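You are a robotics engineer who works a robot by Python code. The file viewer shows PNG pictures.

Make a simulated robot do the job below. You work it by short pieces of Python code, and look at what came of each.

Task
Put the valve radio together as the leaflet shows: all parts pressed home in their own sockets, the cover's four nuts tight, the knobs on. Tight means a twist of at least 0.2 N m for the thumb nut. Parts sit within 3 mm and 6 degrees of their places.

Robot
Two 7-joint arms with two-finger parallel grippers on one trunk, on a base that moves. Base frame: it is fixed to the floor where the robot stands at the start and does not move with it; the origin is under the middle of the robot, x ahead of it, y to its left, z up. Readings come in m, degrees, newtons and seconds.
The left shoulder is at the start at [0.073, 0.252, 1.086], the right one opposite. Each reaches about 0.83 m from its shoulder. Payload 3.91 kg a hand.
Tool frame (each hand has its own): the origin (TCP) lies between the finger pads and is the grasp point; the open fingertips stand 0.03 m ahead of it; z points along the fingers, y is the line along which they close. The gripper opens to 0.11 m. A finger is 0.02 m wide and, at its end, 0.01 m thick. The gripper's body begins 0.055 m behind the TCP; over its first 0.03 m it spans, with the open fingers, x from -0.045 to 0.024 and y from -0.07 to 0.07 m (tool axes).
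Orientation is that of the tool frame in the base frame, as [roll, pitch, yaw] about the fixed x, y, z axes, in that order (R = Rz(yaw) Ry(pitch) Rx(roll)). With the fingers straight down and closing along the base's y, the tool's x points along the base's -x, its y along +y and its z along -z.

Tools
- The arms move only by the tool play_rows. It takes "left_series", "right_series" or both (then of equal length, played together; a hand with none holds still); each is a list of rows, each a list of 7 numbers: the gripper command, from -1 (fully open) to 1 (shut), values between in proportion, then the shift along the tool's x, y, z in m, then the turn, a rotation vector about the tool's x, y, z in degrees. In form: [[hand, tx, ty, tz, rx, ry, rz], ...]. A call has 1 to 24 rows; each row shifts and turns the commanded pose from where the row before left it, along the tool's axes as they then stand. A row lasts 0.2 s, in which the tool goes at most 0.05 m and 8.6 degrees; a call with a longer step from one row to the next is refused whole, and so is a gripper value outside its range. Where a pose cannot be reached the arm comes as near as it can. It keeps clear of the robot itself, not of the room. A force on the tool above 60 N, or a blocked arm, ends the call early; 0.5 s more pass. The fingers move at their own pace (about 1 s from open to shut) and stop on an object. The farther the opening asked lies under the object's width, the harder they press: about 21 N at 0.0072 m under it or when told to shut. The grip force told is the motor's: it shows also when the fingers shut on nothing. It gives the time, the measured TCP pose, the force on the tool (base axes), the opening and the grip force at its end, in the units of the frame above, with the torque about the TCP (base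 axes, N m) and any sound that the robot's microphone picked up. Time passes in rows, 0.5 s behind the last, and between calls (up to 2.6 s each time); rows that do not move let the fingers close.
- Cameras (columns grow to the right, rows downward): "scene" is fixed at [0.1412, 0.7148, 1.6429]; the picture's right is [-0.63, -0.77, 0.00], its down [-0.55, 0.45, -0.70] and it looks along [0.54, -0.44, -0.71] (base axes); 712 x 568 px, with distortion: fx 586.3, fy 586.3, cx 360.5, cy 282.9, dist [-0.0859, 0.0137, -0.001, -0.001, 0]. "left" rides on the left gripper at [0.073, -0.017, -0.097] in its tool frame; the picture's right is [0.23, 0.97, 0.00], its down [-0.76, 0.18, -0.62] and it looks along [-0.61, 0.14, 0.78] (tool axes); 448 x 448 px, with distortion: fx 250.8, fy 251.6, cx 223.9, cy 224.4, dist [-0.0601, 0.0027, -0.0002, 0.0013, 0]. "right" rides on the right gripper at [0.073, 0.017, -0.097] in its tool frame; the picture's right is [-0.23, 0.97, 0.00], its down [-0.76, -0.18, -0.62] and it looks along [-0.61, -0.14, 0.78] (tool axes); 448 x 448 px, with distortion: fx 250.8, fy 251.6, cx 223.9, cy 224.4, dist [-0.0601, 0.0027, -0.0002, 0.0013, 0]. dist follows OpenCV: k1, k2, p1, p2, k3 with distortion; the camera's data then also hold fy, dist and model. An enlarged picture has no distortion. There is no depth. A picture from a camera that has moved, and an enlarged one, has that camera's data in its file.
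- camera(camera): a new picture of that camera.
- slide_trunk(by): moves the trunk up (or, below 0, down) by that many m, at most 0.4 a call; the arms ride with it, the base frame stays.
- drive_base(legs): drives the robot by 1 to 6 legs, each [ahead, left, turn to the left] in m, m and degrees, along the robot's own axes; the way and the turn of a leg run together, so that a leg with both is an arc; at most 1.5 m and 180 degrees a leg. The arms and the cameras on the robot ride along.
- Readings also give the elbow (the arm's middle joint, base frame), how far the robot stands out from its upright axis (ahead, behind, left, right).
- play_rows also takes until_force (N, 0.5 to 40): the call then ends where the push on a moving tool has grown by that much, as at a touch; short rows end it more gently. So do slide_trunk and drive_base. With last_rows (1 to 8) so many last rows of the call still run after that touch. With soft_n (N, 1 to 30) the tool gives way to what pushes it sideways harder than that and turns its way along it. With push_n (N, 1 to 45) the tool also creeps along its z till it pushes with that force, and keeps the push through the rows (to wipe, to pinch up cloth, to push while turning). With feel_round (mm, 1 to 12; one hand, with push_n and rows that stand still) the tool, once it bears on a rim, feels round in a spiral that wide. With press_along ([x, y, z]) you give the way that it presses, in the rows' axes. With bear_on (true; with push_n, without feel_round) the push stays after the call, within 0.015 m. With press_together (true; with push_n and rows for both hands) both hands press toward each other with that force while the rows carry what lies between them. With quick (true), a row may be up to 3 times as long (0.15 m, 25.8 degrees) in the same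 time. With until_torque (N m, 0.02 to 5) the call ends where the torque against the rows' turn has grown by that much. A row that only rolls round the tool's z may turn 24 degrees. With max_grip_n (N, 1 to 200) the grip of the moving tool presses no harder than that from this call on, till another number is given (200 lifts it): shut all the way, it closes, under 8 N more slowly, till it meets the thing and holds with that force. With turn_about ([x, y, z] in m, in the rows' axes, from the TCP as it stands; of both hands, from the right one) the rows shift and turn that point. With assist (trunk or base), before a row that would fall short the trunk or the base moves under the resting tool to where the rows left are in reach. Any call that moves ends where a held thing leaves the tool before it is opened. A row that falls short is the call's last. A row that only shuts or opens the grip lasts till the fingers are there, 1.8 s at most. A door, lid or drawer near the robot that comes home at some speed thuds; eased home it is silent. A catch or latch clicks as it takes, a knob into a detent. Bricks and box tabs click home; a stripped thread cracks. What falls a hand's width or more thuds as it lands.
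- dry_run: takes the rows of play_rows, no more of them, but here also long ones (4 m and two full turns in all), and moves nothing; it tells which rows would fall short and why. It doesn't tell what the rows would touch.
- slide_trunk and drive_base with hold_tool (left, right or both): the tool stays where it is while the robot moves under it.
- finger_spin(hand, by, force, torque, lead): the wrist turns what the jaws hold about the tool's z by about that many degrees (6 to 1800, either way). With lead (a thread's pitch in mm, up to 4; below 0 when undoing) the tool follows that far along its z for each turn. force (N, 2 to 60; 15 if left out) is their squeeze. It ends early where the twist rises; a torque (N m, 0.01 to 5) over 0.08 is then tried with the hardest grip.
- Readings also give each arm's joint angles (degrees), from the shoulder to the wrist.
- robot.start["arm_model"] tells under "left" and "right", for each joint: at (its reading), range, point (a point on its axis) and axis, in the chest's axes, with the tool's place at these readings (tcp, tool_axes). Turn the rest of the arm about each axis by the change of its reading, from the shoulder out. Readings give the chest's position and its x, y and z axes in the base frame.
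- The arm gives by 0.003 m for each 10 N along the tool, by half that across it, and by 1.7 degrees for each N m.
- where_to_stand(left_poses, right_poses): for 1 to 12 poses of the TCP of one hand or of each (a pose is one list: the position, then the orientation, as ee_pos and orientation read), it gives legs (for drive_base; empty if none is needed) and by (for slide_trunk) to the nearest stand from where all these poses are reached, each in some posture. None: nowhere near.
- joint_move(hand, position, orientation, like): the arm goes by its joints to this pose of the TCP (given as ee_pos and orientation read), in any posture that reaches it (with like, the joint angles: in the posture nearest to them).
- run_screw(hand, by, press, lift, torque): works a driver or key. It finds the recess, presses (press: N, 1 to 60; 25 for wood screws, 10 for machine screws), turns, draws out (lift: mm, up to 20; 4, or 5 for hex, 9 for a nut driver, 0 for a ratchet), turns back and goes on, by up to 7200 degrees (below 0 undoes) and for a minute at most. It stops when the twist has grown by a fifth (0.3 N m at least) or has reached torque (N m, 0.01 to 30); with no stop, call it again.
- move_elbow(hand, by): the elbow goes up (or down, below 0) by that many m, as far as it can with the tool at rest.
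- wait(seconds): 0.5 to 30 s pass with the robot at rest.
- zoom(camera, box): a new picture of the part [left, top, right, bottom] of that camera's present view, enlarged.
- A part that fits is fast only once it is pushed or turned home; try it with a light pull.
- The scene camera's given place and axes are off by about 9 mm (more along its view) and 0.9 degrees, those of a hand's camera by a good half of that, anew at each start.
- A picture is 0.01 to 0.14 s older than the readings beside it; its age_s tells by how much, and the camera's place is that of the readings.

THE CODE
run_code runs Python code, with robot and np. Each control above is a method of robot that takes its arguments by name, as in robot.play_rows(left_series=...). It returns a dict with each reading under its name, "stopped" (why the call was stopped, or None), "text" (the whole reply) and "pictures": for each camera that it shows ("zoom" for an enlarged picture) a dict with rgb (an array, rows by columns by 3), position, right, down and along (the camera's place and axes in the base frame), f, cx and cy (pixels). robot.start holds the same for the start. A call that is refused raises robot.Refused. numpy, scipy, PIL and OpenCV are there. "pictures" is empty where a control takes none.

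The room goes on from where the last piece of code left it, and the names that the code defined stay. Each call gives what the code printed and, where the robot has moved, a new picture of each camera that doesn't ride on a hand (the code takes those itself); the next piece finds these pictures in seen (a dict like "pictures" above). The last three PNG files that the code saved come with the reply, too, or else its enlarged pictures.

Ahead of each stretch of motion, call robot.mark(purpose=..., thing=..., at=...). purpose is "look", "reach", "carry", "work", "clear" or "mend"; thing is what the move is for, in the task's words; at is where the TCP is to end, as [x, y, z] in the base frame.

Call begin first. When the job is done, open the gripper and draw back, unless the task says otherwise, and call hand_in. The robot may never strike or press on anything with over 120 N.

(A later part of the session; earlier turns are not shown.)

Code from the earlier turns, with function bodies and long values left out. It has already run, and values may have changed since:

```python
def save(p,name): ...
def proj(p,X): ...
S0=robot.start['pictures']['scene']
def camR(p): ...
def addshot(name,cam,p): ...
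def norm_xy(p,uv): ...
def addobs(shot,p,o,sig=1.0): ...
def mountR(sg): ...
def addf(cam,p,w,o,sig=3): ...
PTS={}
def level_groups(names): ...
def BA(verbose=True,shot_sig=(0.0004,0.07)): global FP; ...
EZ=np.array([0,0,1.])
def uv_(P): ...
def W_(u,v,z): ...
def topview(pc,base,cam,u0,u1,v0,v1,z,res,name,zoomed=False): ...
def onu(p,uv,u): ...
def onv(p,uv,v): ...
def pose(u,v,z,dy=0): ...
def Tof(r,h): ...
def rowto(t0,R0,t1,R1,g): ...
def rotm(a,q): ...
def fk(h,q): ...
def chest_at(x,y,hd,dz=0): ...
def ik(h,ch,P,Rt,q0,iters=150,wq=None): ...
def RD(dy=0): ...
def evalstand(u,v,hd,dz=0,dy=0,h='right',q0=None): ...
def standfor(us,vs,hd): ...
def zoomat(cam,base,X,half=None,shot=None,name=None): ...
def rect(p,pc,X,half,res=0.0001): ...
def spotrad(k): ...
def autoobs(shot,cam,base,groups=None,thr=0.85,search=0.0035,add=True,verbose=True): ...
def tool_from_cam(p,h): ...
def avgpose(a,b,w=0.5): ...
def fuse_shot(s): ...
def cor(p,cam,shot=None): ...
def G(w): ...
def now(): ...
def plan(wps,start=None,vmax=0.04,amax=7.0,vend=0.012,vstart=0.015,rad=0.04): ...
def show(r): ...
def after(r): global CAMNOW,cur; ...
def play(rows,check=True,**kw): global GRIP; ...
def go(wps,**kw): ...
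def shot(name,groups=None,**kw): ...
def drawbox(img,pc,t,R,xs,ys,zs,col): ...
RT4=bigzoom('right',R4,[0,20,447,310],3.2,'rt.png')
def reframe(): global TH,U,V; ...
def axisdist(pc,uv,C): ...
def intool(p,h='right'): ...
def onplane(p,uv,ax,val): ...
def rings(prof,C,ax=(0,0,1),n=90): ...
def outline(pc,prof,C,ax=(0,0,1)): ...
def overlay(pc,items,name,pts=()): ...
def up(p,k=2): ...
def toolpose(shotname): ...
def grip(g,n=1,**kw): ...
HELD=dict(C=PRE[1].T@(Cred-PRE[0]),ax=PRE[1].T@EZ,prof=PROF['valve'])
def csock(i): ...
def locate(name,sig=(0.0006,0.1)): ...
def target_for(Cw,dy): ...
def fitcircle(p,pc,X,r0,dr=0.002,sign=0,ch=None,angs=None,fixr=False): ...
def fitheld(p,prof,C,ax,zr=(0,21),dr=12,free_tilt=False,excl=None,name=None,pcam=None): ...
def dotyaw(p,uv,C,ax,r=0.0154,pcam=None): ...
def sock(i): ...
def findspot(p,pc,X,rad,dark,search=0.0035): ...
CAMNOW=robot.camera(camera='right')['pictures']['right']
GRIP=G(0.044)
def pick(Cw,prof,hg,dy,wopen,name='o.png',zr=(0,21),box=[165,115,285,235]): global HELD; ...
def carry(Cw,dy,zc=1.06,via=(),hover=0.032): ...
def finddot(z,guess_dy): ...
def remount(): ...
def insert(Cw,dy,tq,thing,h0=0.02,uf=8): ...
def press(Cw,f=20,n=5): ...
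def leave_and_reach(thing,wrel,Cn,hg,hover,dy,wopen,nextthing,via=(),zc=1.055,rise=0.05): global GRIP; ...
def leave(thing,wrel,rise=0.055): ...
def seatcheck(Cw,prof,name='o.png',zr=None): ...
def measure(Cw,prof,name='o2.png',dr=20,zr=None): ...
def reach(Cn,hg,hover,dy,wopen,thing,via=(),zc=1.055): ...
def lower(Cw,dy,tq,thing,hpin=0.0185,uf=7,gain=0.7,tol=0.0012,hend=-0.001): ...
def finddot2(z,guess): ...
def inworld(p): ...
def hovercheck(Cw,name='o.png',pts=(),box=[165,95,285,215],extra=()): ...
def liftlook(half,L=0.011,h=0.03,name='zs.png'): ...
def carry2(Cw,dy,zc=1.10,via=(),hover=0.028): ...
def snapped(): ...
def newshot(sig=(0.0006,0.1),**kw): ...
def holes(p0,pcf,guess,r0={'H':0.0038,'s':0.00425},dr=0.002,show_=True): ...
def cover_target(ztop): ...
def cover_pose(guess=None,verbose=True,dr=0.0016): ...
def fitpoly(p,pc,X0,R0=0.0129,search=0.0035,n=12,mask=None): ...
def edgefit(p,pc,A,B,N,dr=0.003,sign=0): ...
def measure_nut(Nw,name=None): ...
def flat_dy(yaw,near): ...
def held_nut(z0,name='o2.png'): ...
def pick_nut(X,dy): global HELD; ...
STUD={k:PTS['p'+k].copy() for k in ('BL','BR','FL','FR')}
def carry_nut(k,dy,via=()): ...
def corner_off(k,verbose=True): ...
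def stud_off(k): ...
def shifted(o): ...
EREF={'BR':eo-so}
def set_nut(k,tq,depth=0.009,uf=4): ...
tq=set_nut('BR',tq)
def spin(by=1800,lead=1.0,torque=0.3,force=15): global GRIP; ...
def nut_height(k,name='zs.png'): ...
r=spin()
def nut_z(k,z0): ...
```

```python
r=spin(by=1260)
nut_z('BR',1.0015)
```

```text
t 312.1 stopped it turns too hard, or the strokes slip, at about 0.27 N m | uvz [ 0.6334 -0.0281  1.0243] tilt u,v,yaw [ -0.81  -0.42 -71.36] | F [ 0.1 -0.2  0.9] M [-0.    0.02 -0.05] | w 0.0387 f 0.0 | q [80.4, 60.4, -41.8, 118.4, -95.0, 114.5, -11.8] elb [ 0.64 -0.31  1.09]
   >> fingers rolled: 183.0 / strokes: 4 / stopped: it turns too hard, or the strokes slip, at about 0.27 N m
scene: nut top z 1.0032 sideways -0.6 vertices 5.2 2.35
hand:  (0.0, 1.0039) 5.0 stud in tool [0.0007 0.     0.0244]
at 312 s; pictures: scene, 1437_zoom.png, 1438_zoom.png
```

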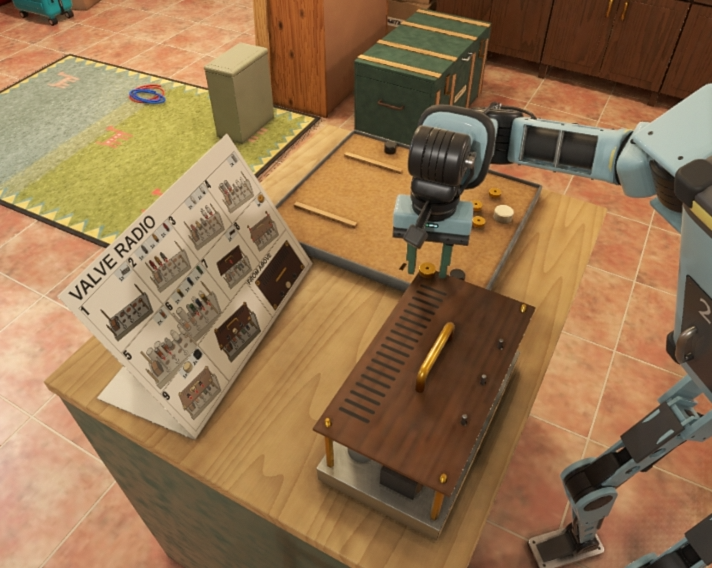

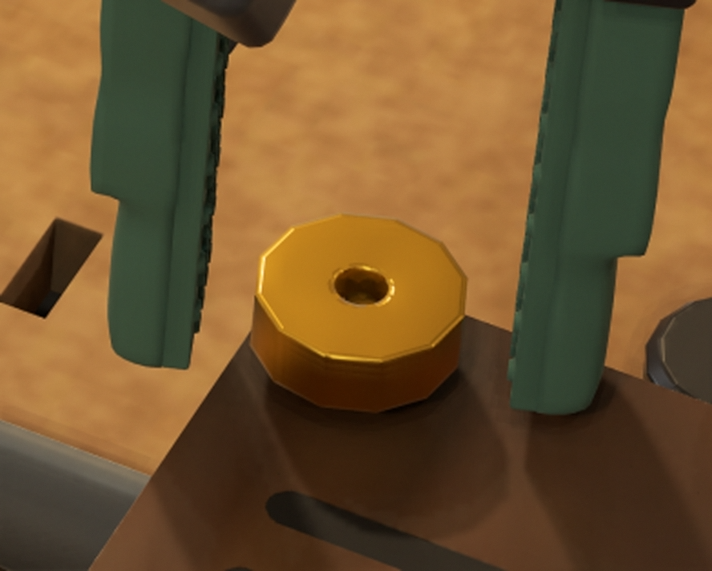

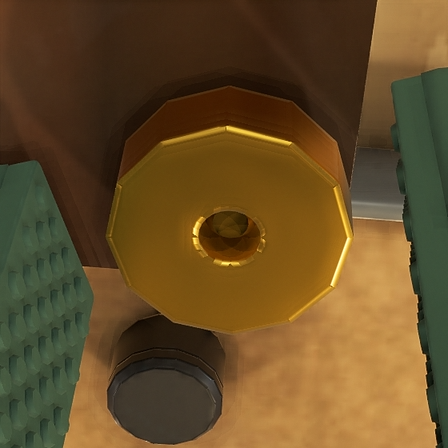

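```python
def reach_nut(Nw,dy,thing,zc=1.075):
    t,R=now(); robot.mark(purpose='clear',thing='thumb nut',at=[float(x) for x in t+EZ*0.04])
    robot.mark(purpose='reach',thing=thing,at=[float(x) for x in Nw+EZ*0.021])
    wps=[(t+EZ*0.022,R,GRIP,0.003),(np.r_[t[:2],zc],R,G(0.042),0.025),(np.r_[Nw[:2],zc],RD(dy),G(0.042),0.08),(Nw+EZ*0.06,RD(dy),G(0.042))]
    rows=plan(wps,vmax=0.049,vstart=0.012); print('rows',len(rows)); play(rows)
r4=cor(RT4,'right','R4')
NUT={}
for k in ('Tnut2','Tnut3','Tnut4'):
    X,yaw,s=fitpoly(RT4,r4,np.r_[PTS[k][:2],0.8735],0.0131,search=0.002); NUT[k]=(X,yaw); print(k,uv_(X),yaw,s,flat_dy(yaw,-15))
X,yaw=NUT['Tnut3']; dy=flat_dy(yaw,-25)
reach_nut(X,dy,'second thumb nut')
X,yaw=measure_nut(X,'o.png'); dy=flat_dy(yaw,dy); print(dy)
```

```text
Tnut2 [ 0.6652 -0.3869  0.8735] 1.6032945202972682 2.27712175396252 -13.396705479702732
Tnut3 [ 0.6419 -0.3382  0.8735] 15.390049100428232 2.285517828753977 -29.60995089957177
Tnut4 [ 0.6442 -0.4508  0.8735] 12.729414205716862 2.2077227504230863 -2.270585794283136
rows 13
t 315.1 stopped None | uvz [ 0.6392 -0.3382  0.9322] tilt u,v,yaw [  0.07   0.03 -29.82] | F [-0.1  0.8 -1.3] M [-0.04 -0.01 -0.02] | w 0.0422 f 0.1 | q [88.7, 122.7, -87.0, 127.3, -90.2, 68.0, -98.9] elb [ 0.44 -0.54  1.24]
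   >> right joints allow a turn about the tool's z of: [270.0, -70.0]
nut [ 0.6409 -0.338   0.8735] moved [-1.   0.2  0. ] vertices at 15.1 2.51
-29.92384348109151
at 315 s; pictures: scene, o.png
```

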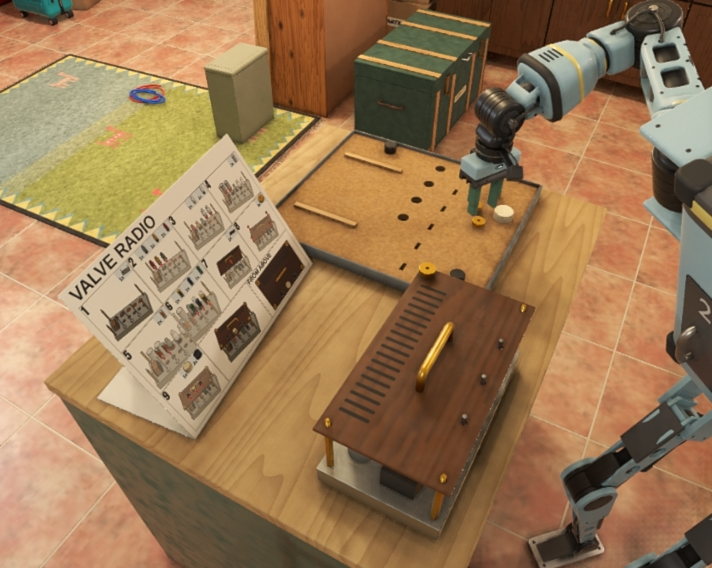

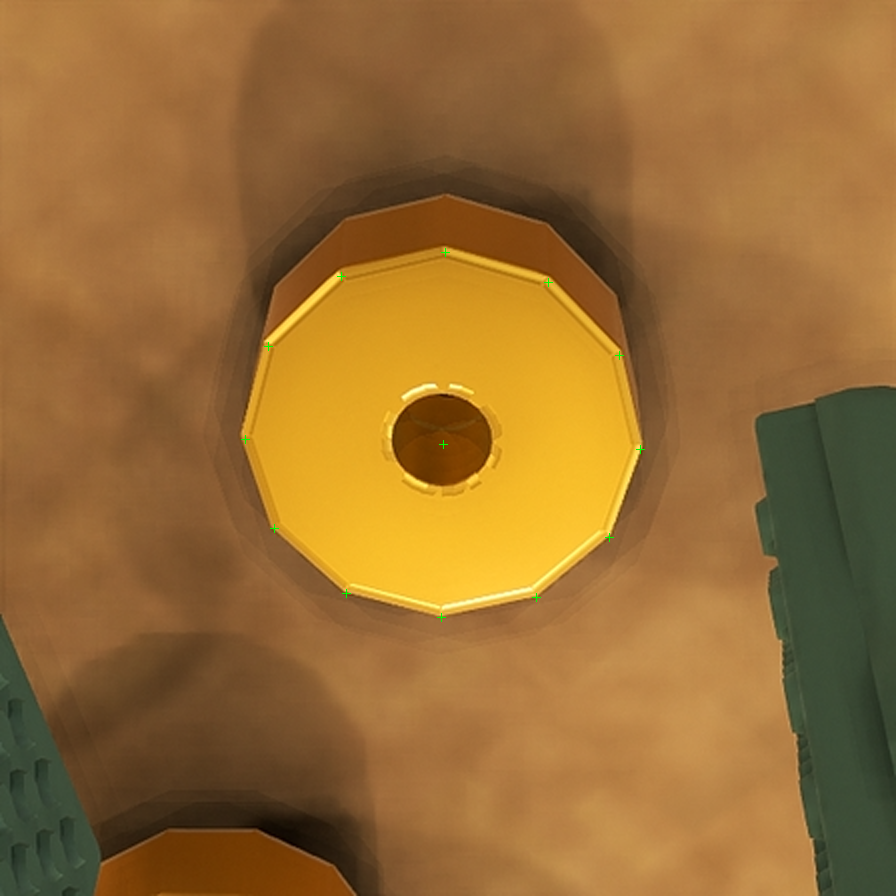

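```python
print(uv_(X),dy)
```

```text
[ 0.6409 -0.338   0.8735] -29.92384348109151
at 315 s; pictures: none, as the robot has not moved
```

```python
robot.mark(purpose='reach',thing='thumb nut',at=[float(x) for x in X+EZ*0.0212])
pick_nut(X,dy); print(HELD)
```

```text
t 317.2 stopped None | uvz [ 0.6423 -0.3379  0.8953] tilt u,v,yaw [  0.04   0.07 -29.92] | F [ 0.1 -0.3  0.6] M [0.02 0.02 0.01] | w 0.0244 f 20.9 | q [88.1, 119.4, -93.3, 125.2, -94.5, 62.5, -97.2] elb [ 0.46 -0.54  1.23]
   >> right joints allow a turn about the tool's z of: [270.0, -70.0]
held nut [ 0.     -0.0005  0.0218] 15.5 2.45 hole [ 0.0003 -0.0001  0.0218] 0.0034 1.0
{'C': array([ 0.    , -0.0005,  0.0343]), 'ax': array([ 0.0014,  0.0003, -1.    ]), 'top': array([ 0.    , -0.0005,  0.0218])}
at 317 s; pictures: scene, o2.png
```

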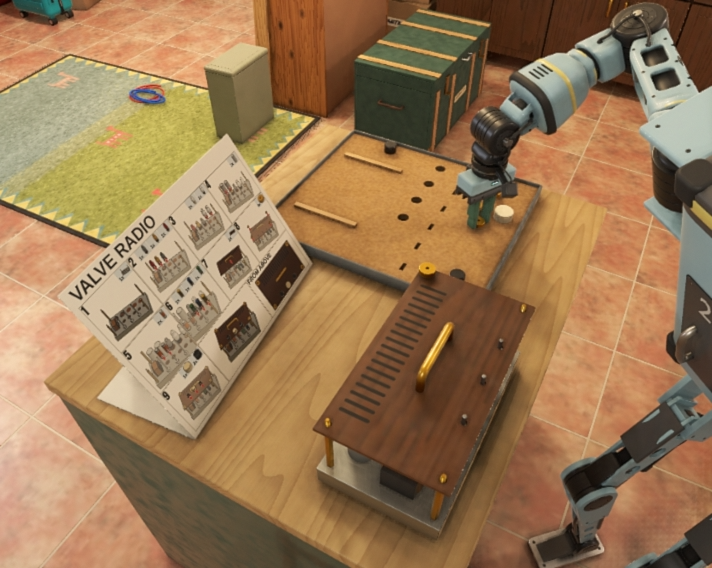

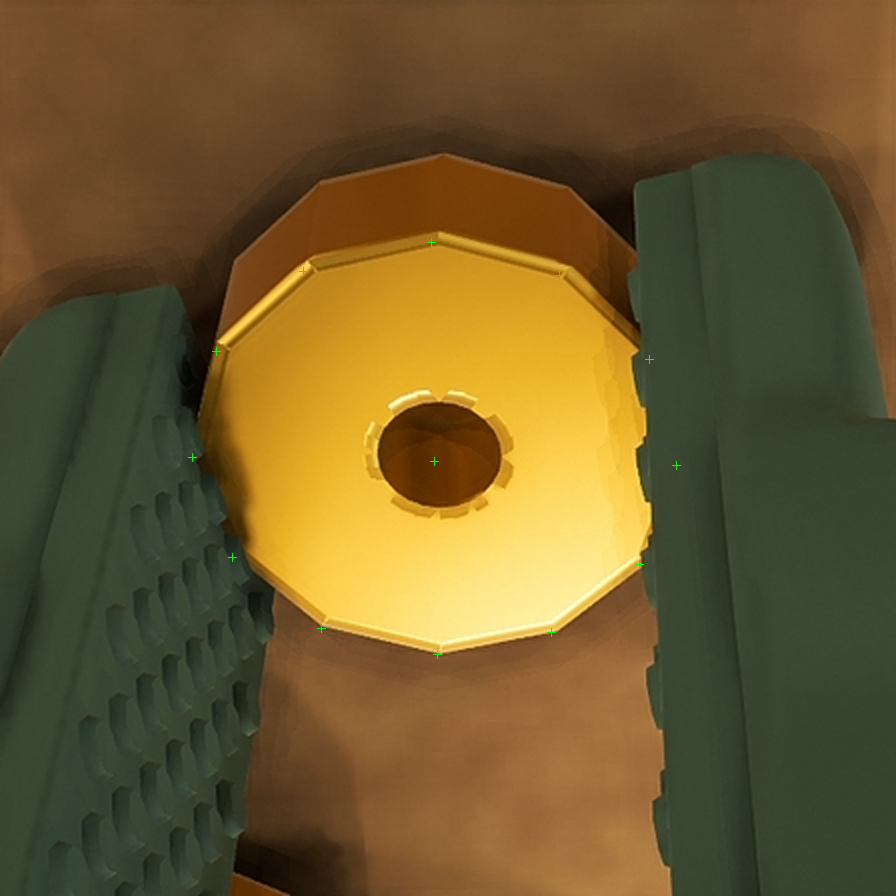

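```python
HELD['top']=np.array([0.0003,-0.0001,0.0218]); HELD['C']=HELD['top']+np.array([0,0,0.0125])
print(EREF)
t,R=now()
def drywps(wps):
    t,R=now(); rows=[]
    from scipy.spatial.transform import Rotation as Ro
    for (p,Rn) in wps:
        rows.append([GRIP,*(R.T@(p-t)),*np.degrees(Ro.from_matrix(R.T@Rn).as_rotvec())]); t,R=p,Rn
    r=robot.dry_run(right_series=[[float(x) for x in row] for row in rows]); return r['text']
for k,dy_ in (('FL',0),('FL',-30),('FL',30)):
    tp,Rp=target_for(STUD[k]-EZ*0.009,dy_)
    print(k,dy_,drywps([(np.r_[t[:2],1.082],R),(np.r_[tp[:2],1.082],Rp),(tp,Rp)]))
```

```text
{'BR': array([0.    , 0.0004])}
FL 0 every row is in reach
FL -30 every row is in reach
FL 30 every row is in reach
at 317 s; pictures: scene
```

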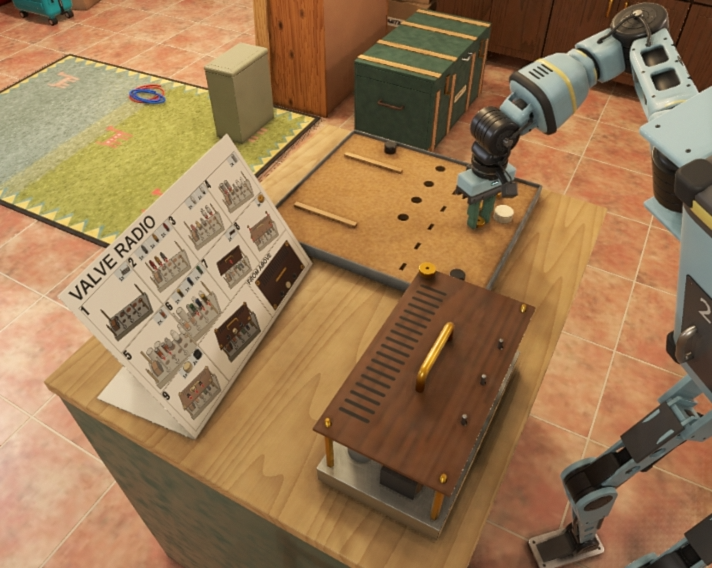

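```python
k='FL'; dy=30
carry_nut(k,dy)
so=stud_off(k); eo=corner_off(k); print(so,eo); EREF[k]=eo-so; tq=shifted(so)
print('nut rel stud',uv_(tq[0]+tq[1]@HELD['C']-STUD[k])*1000)
save(up(CAMNOW),'c.png')
```

```text
rows 22
t 322.0 stopped None | uvz [0.4724 0.2821 1.0703] tilt u,v,yaw [-0.05  0.18 30.02] | F [-0.3 -0.2 -0.7] M [0.03 0.03 0.01] | w 0.0244 f 21.2 | q [118.0, 8.2, -81.8, 74.0, -87.4, 100.0, -97.3] elb [ 0.56 -0.01  1.21]
   >> right joints allow a turn about the tool's z of: [270.0, -70.0]
  stud tip [-0.46 -0.57] 1.98 1.0
  edge u [(0.002, -1.65, 1.0), (0.018, -1.65, 0.9), (0.034, -1.65, 1.0), (0.05, -1.65, 1.0), (0.066, -1.65, 0.53)]
  edge v [(0.002, -0.15, 1.0), (0.018, 0.93, 0.1), (0.034, 0.7, 0.15), (0.05, -1.55, 0.07), (0.066, -0.2, 0.7)]
[-0.0005 -0.0006] [-0.0016 -0.0001]
nut rel stud [-0.6835 -0.0341 36.1305]
at 322 s; pictures: scene, o.png, c.png
```

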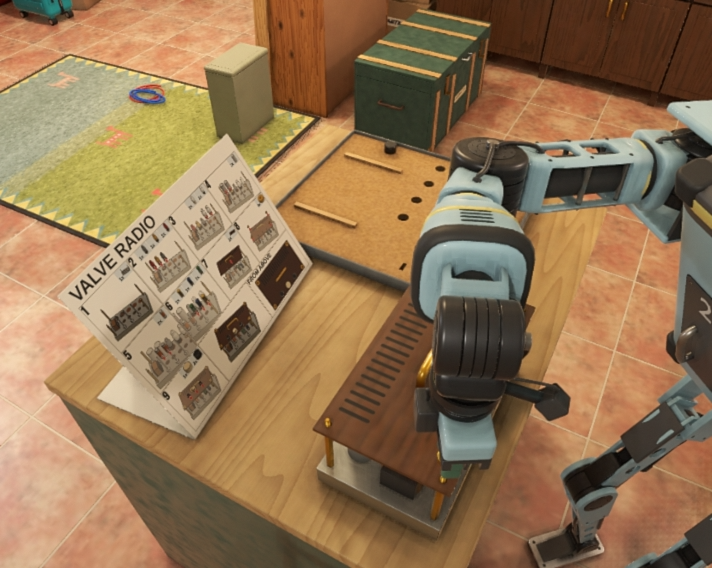

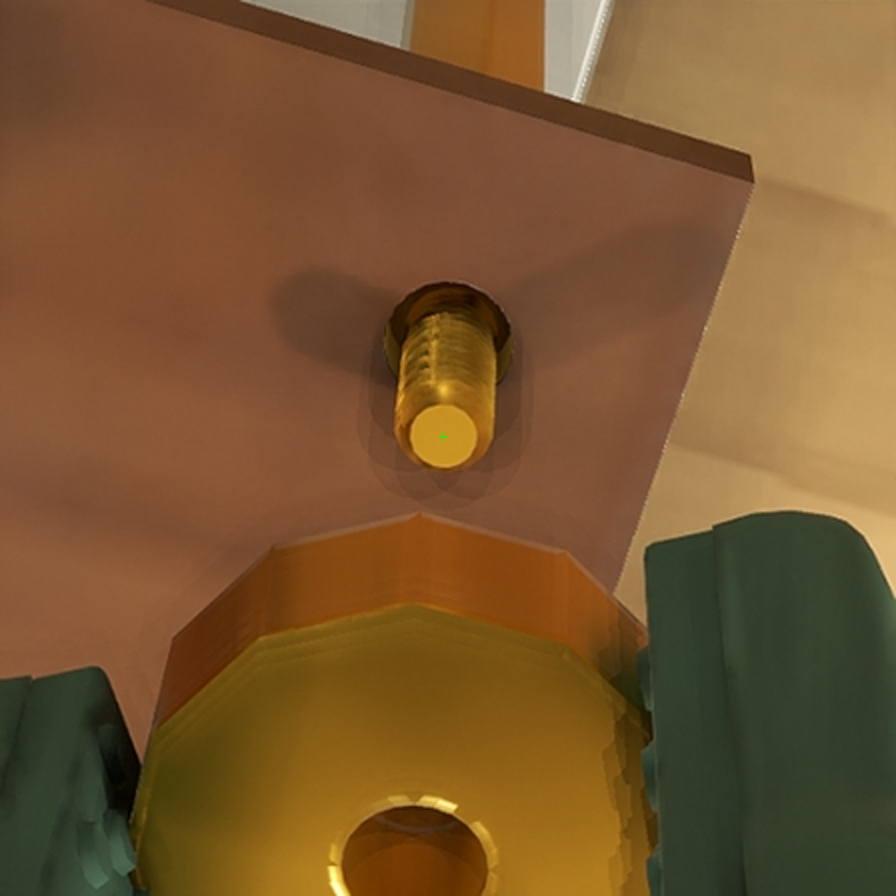

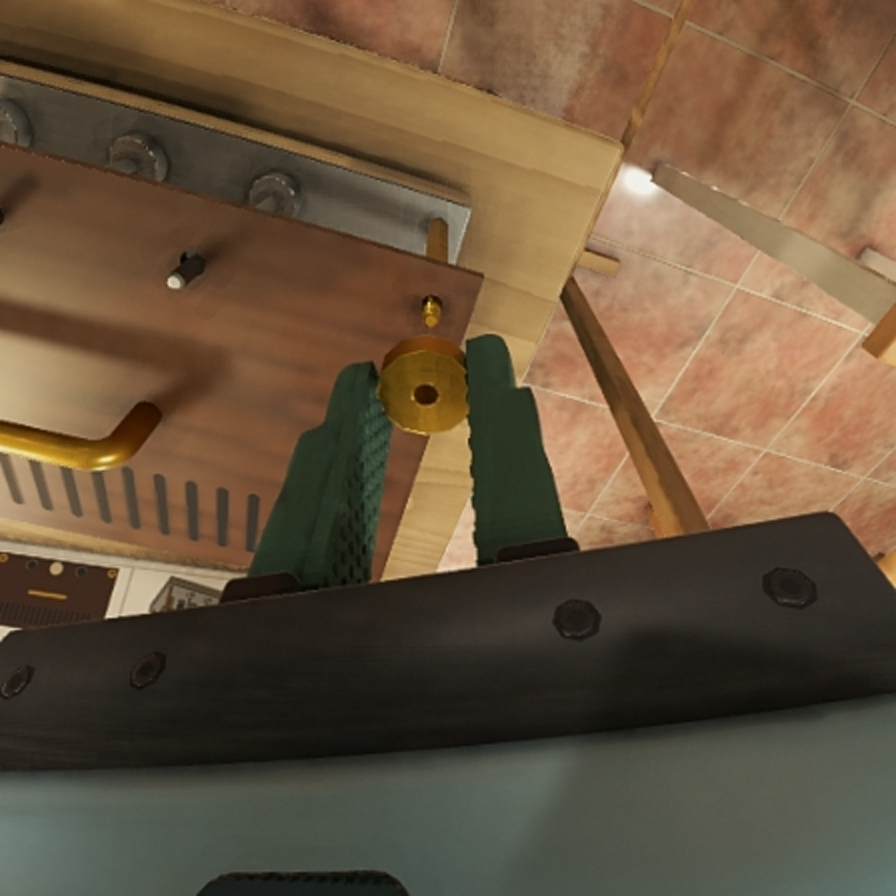

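```python
def down_nut(k,dy,tq):
    tp,Rp=target_for(STUD[k]+EZ*0.005,dy); e=tq[0]+tq[1]@HELD['C']-STUD[k]; tp=tp+0.15*np.r_[e[:2],0]
    go([(tp+EZ*0.012,Rp,1.0,0.005),(tp,Rp,1.0)],start=tq,vmax=0.009,vstart=0.008,vend=0.004,check=False)
    eo=corner_off(k); tq=shifted(eo-EREF[k]); print('nut rel stud',uv_(tq[0]+tq[1]@HELD['C']-STUD[k])*1000)
    t,R=now(); print('by reading',uv_(t+R@HELD['C']-STUD[k])*1000); return tq
tq=down_nut(k,dy,tq)
save(up(zoomat('right',CAMNOW,STUD[k],60))['rgb'] if isinstance(up(zoomat('right',CAMNOW,STUD[k],60)),dict) and False else up(zoomat('right',CAMNOW,STUD[k],60)),'c.png')
```

```text
t 323.2 stopped None | uvz [0.4748 0.2824 1.0388] tilt u,v,yaw [ 0.04  0.25 30.01] | F [-0.1  1.1  0.6] M [0.01 0.02 0.02] | w 0.0244 f 20.9 | q [115.3, 8.7, -83.3, 75.0, -89.4, 97.3, -97.2] elb [ 0.56 -0.01  1.19]
   >> right joints allow a turn about the tool's z of: [270.0, -70.0]
  edge u [(0.002, -1.6, 1.0), (0.018, -1.55, 1.0), (0.034, -1.55, 1.0), (0.05, -1.55, 0.93), (0.066, -0.65, 0.0)]
  edge v [(0.002, -0.5, 0.45), (0.018, 0.25, 0.07), (0.034, -0.17, 0.1), (0.05, -0.6, 1.0), (0.066, -0.55, 1.0)]
nut rel stud [1.5253 0.7501 4.6579]
by reading [ 1.1636 -0.2412  4.6579]
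at 323 s; pictures: scene, c.png
```

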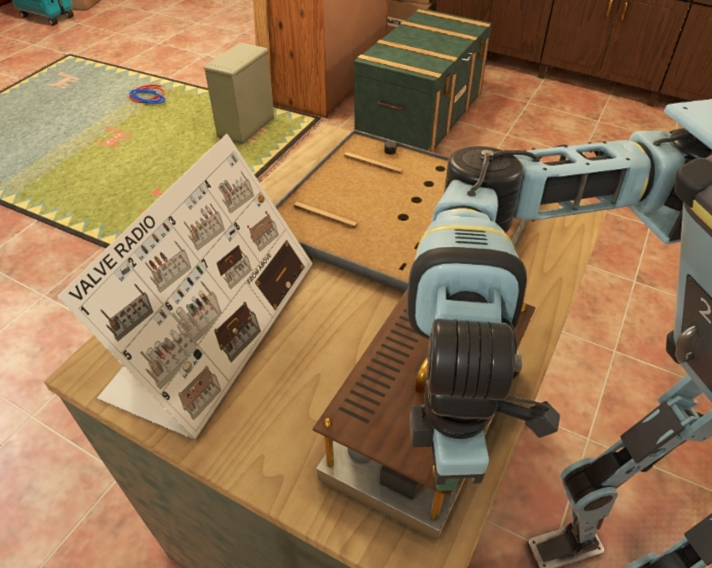

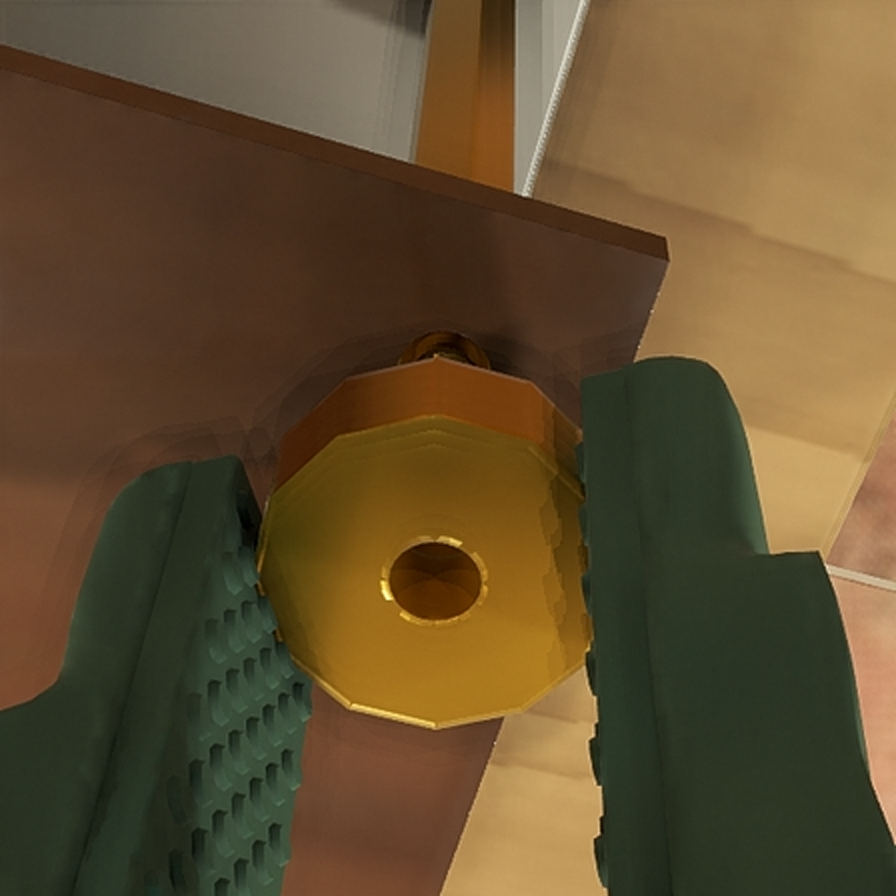

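```python
tq=set_nut(k,tq)
t,R=now(); print('by reading',uv_(t+R@HELD['C']-STUD[k])*1000)
save(up(zoomat('right',CAMNOW,STUD[k],60)),'c.png')
```

```text
t 324.9 stopped stopped in row 5 (right hand): the force on the tool changed by as much as was asked; the commanded pose now lies on the row's line, as far along as the tool got | uvz [0.4739 0.2834 1.0293] tilt u,v,yaw [ 0.01  0.18 29.98] | F [-0.6  0.4  0.3] M [-0.01  0.    0.02] | w 0.0244 f 20.6 | q [114.4, 8.9, -83.8, 75.6, -90.1, 96.5, -96.9] elb [ 0.57 -0.01  1.18]
   >> right joints allow a turn about the tool's z of: [270.0, -70.0] / stopped in row 5 (right hand): the force on the tool changed by as much as was asked; the commanded pose now lies on the row's line, as far along as the tool got
nut rel stud [ 0.2246 -0.1261 -4.9151]
by reading [ 0.2878  0.8077 -4.9151]
at 325 s; pictures: scene, c.png
```

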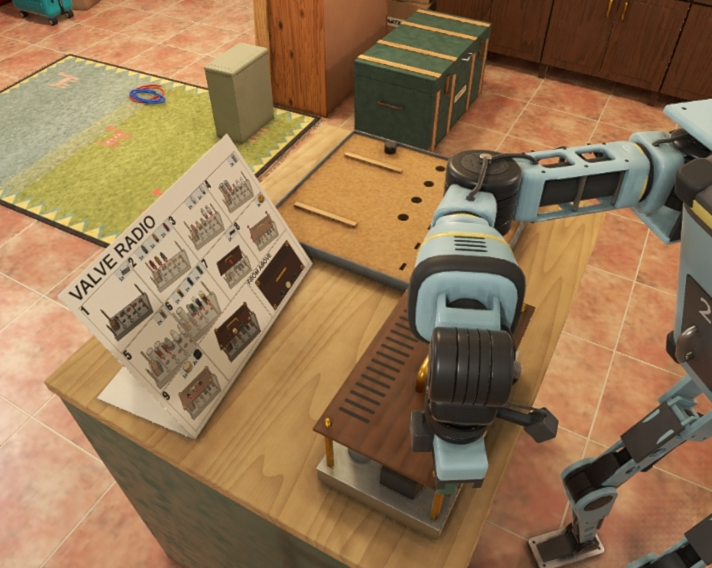

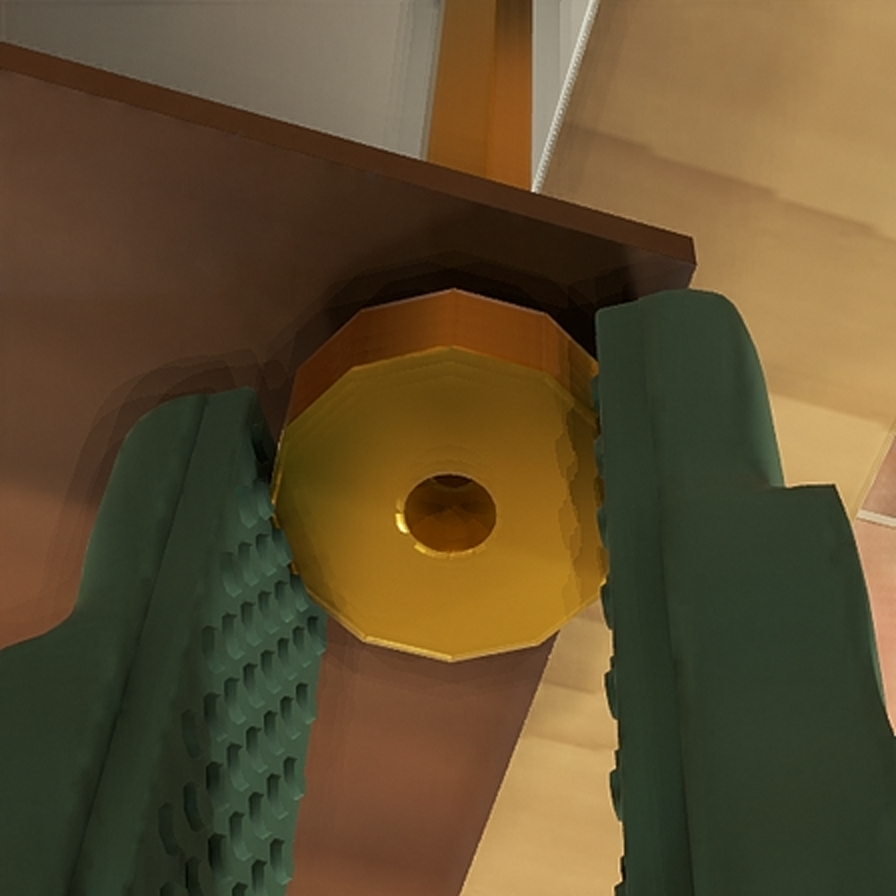

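```python
r=spin(by=640,lead=1.0,torque=0.255); print(r['text'][:700])
nut_z(k,1.006)
```

```text
t 360.8 stopped None | uvz [0.4727 0.2831 1.0282] tilt u,v,yaw [ -0.02  -0.05 -69.98] | F [-0.1  0.5 -0.6] M [ 0.   -0.02 -0.02] | w 0.0388 f 0.0 | q [113.0, 8.6, -81.9, 75.7, -92.1, 97.9, 3.2] elb [ 0.56 -0.01  1.18]
   >> fingers rolled: 640.0 / strokes: 5
t: 360.8
left_ee_pos: [0.0216, 0.3653, 1.2699]
left_orientation: [-179.9, 0.0, -110.2]
left_wrist_force: [0.1, -0.4, 0.5]
left_mean force: [-0.05, -0.03, -0.03]
left_moment: [-0.01, 0.01, -0.01]
left_gripper_width: 0.1102
left_finger_force: 0.1
left_joint angles: [12.5, 139.3, 42.5, 110.4, 143.4, -91.1, 45.1]
left_elbow: [-0.2527, 0.2234, 1.4301]
right_ee_pos: [0.3221, 0.4468, 1.0279]
right_orientation: [180.0, 0.0, 133.3]
right_wrist_force: [-0.3, 0.4, -0.6]
right_mean force: [0.05, 0.3, 0.0]
right_moment: [0.01, -0.02, -0.02]
right_gripper_width: 0.0388
right_finger_force: 0.0
right_joint angles: [113.0, 8.6, -81.9, 75.7, -92.1, 97.9, 3.2]
right_elbow: [0.5197, 0.2165, 1.1778]
trunk travel
scene: nut top z 1.0062 sideways -0.6 vertices 4.9 1.46
hand:  (-0.4, 1.0055) 5.4 stud in tool [-0.0009  0.0003  0.0283]
at 361 s; pictures: scene, 1500_zoom.png, 1501_zoom.png
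```

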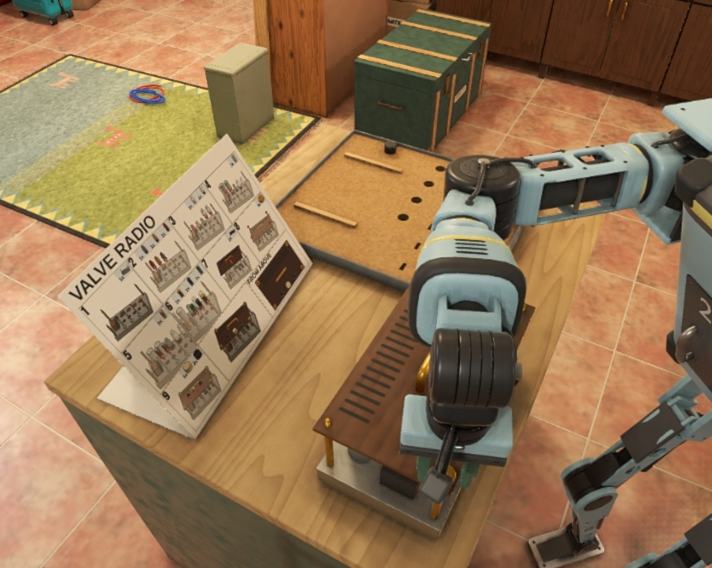

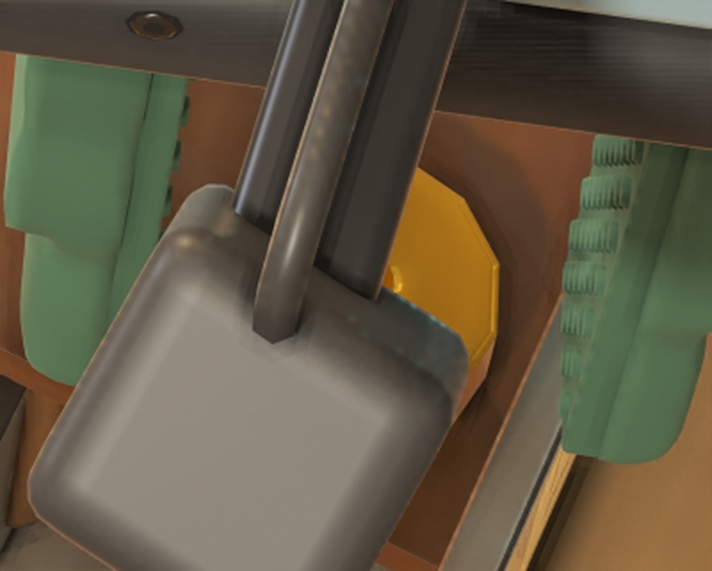

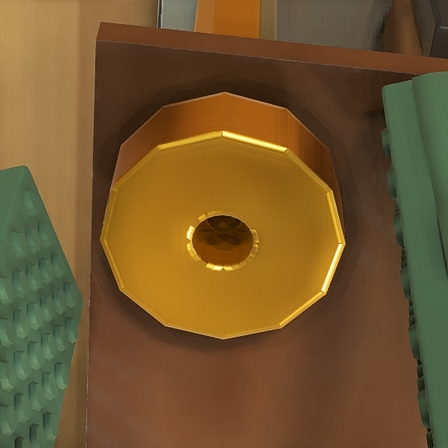

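```python
r=spin(by=1300,lead=1.0,torque=0.255)
nut_z(k,1.003)
```

```text
t 413.9 stopped the twist at the wrist rose to the torque asked for | uvz [0.4742 0.2824 1.0248] tilt u,v,yaw [  -0.56   -0.6  -165.27] | F [0.7 0.1 0.6] M [-0.03 -0.01 -0.01] | w 0.0386 f 0.0 | q [111.1, 8.3, -79.7, 75.2, -93.9, 99.5, 98.0] elb [ 0.56 -0.01  1.17]
   >> fingers rolled: 796.0 / strokes: 7 / stopped: the twist at the wrist rose to the torque asked for
scene: nut top z 1.0041 sideways 2.6 vertices 0.8 0.61
hand:  (0.2, 1.0029) 0.8 stud in tool [-0.0007 -0.0004  0.0249]
at 414 s; pictures: scene, 1505_zoom.png, 1506_zoom.png
```

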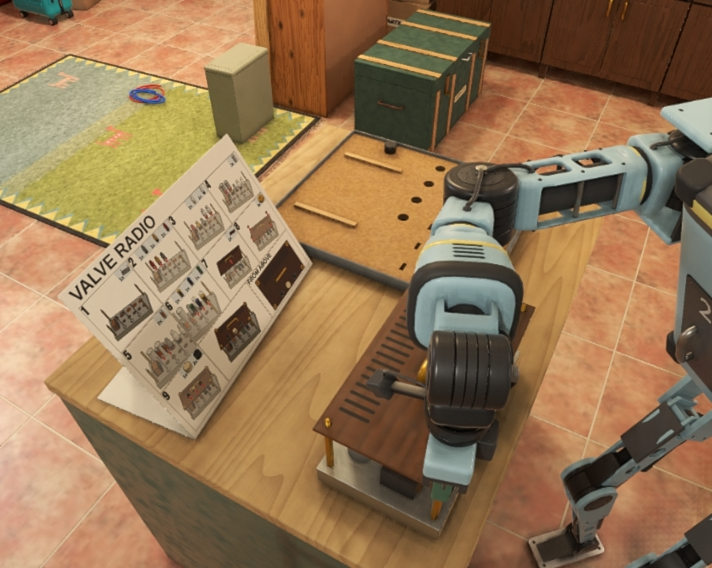

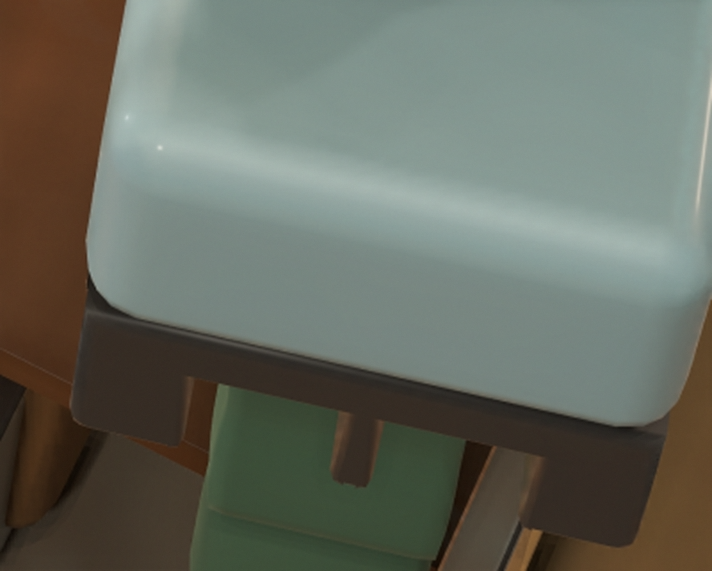

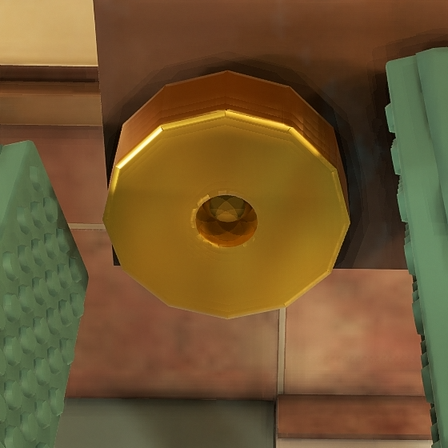

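```python
Nw=NUT['Tnut2']; print(uv_(Nw)); dy=flat_dy(1.6,-45); print(dy)
reach_nut(Nw,dy,'thumb nut')
X,yaw=measure_nut(Nw,'o.png'); dy=flat_dy(yaw,dy); print(dy)
save(up(CAMNOW),'c.png')
```

```text
Traceback (most recent call last):
  File "code108", line 1, in <module>
    Nw=NUT['Tnut2']; print(uv_(Nw)); dy=flat_dy(1.6,-45); print(dy)
                           ~~~^^^^
  File "code9", line 5, in uv_
    def uv_(P): P=np.array(P); return np.stack([P@U,P@V,P[...,2]],-1)
                  ~~~~~~~~^^^
ValueError: setting an array element with a sequence. The requested array has an inhomogeneous shape after 1 dimensions. The detected shape was (2,) + inhomogeneous part.
at 414 s; pictures: none, as the robot has not moved
```

```python
print(NUT)
Nw,yaw=NUT['Tnut2']; print(uv_(Nw),yaw); dy=flat_dy(yaw,-45); print(dy)
reach_nut(Nw,dy,'thumb nut')
X,yaw=measure_nut(Nw,'o.png'); dy=flat_dy(yaw,dy); print(dy)
save(up(CAMNOW),'c.png')
```

```text
{'Tnut2': (array([ 0.7639, -0.0924,  0.8735]), np.float64(1.6032945202972682)), 'Tnut3': (array([ 0.7233, -0.0569,  0.8735]), np.float64(15.390049100428232)), 'Tnut4': (array([ 0.7699, -0.1595,  0.8735]), np.float64(12.729414205716862))}
[ 0.6652 -0.3869  0.8735] 1.6032945202972682
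-43.39670547970273
rows 24
t 419.0 stopped None | uvz [ 0.6653 -0.3867  0.9325] tilt u,v,yaw [ -0.07  -0.   -43.53] | F [-0.1  0.4 -0.4] M [-0.01  0.    0.01] | w 0.0417 f 0.1 | q [106.3, 125.0, -96.3, 118.3, -92.2, 77.9, -96.8] elb [ 0.42 -0.55  1.19]
   >> right joints allow a turn about the tool's z of: [270.0, -70.0]
nut [ 0.6648 -0.3855  0.8735] moved [-0.3  1.4  0. ] vertices at 1.3 2.46
-43.676750759331924
at 419 s; pictures: scene, o.png, c.png
```

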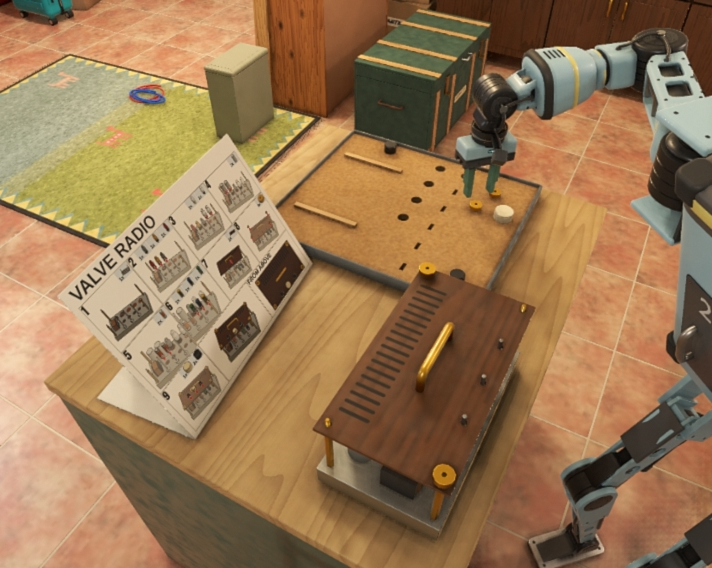

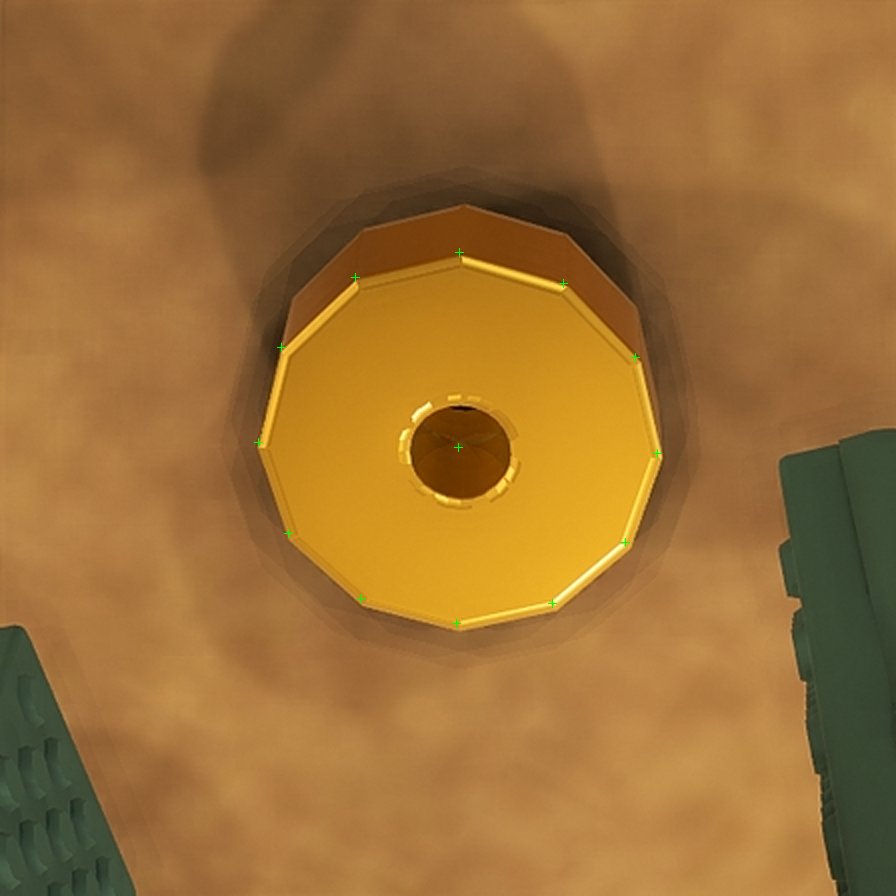

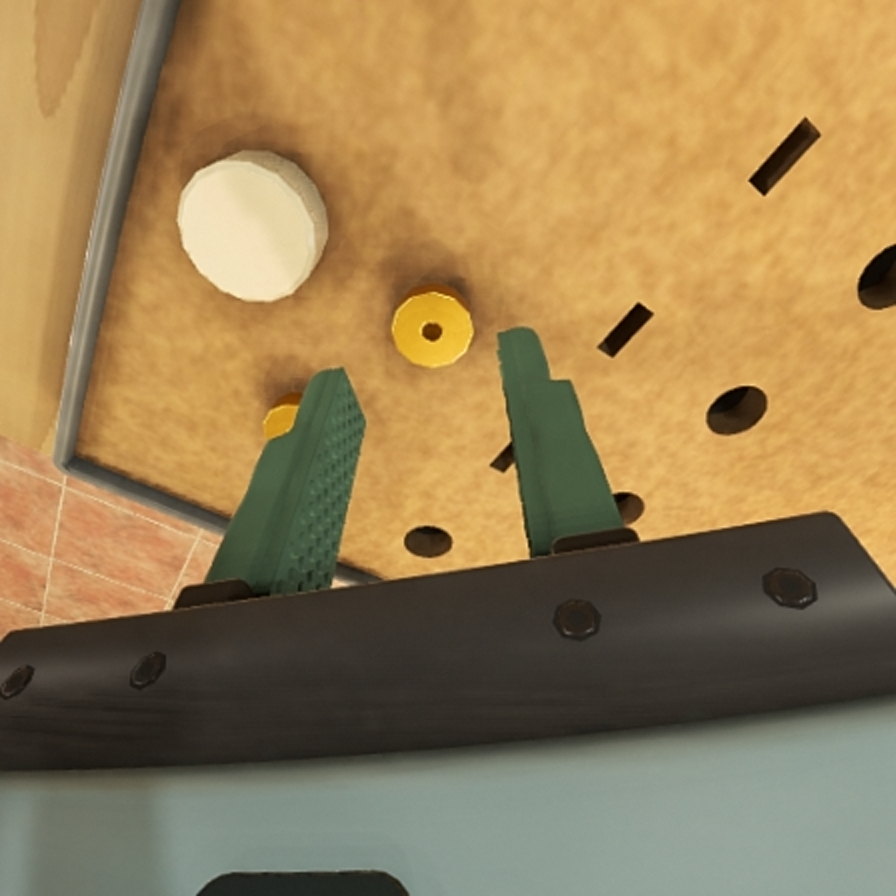

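```python
KSH={}
z=up(zoomat('right',CAMNOW,PTS['Tcream']-EZ*0.005,60)); KSH['cream1']=(z,inworld(z)); save(z,'k1.png')
pick_nut(X,dy); print(HELD)
z=up(zoomat('right',CAMNOW,PTS['Tcream']-EZ*0.005,70)); KSH['cream2']=(z,inworld(z)); save(z,'k2.png')
```

```text
t 420.8 stopped None | uvz [ 0.6657 -0.385   0.8945] tilt u,v,yaw [ -0.21   0.06 -43.5 ] | F [-0.2  0.4 -0.9] M [-0.02  0.02  0.01] | w 0.0245 f 21.4 | q [105.9, 123.1, -102.3, 117.2, -95.0, 71.8, -95.7] elb [ 0.43 -0.55  1.18]
   >> right joints allow a turn about the tool's z of: [270.0, -70.0]
held nut [-0.0006 -0.0005  0.021 ] 1.9 2.16 hole [-0.0009  0.0001  0.021 ] 0.0033 1.0
{'C': array([-0.0006, -0.0005,  0.0335]), 'ax': array([-0.0003, -0.0038, -1.    ]), 'top': array([-0.0006, -0.0005,  0.021 ])}
at 421 s; pictures: scene, k1.png, o2.png, k2.png
```

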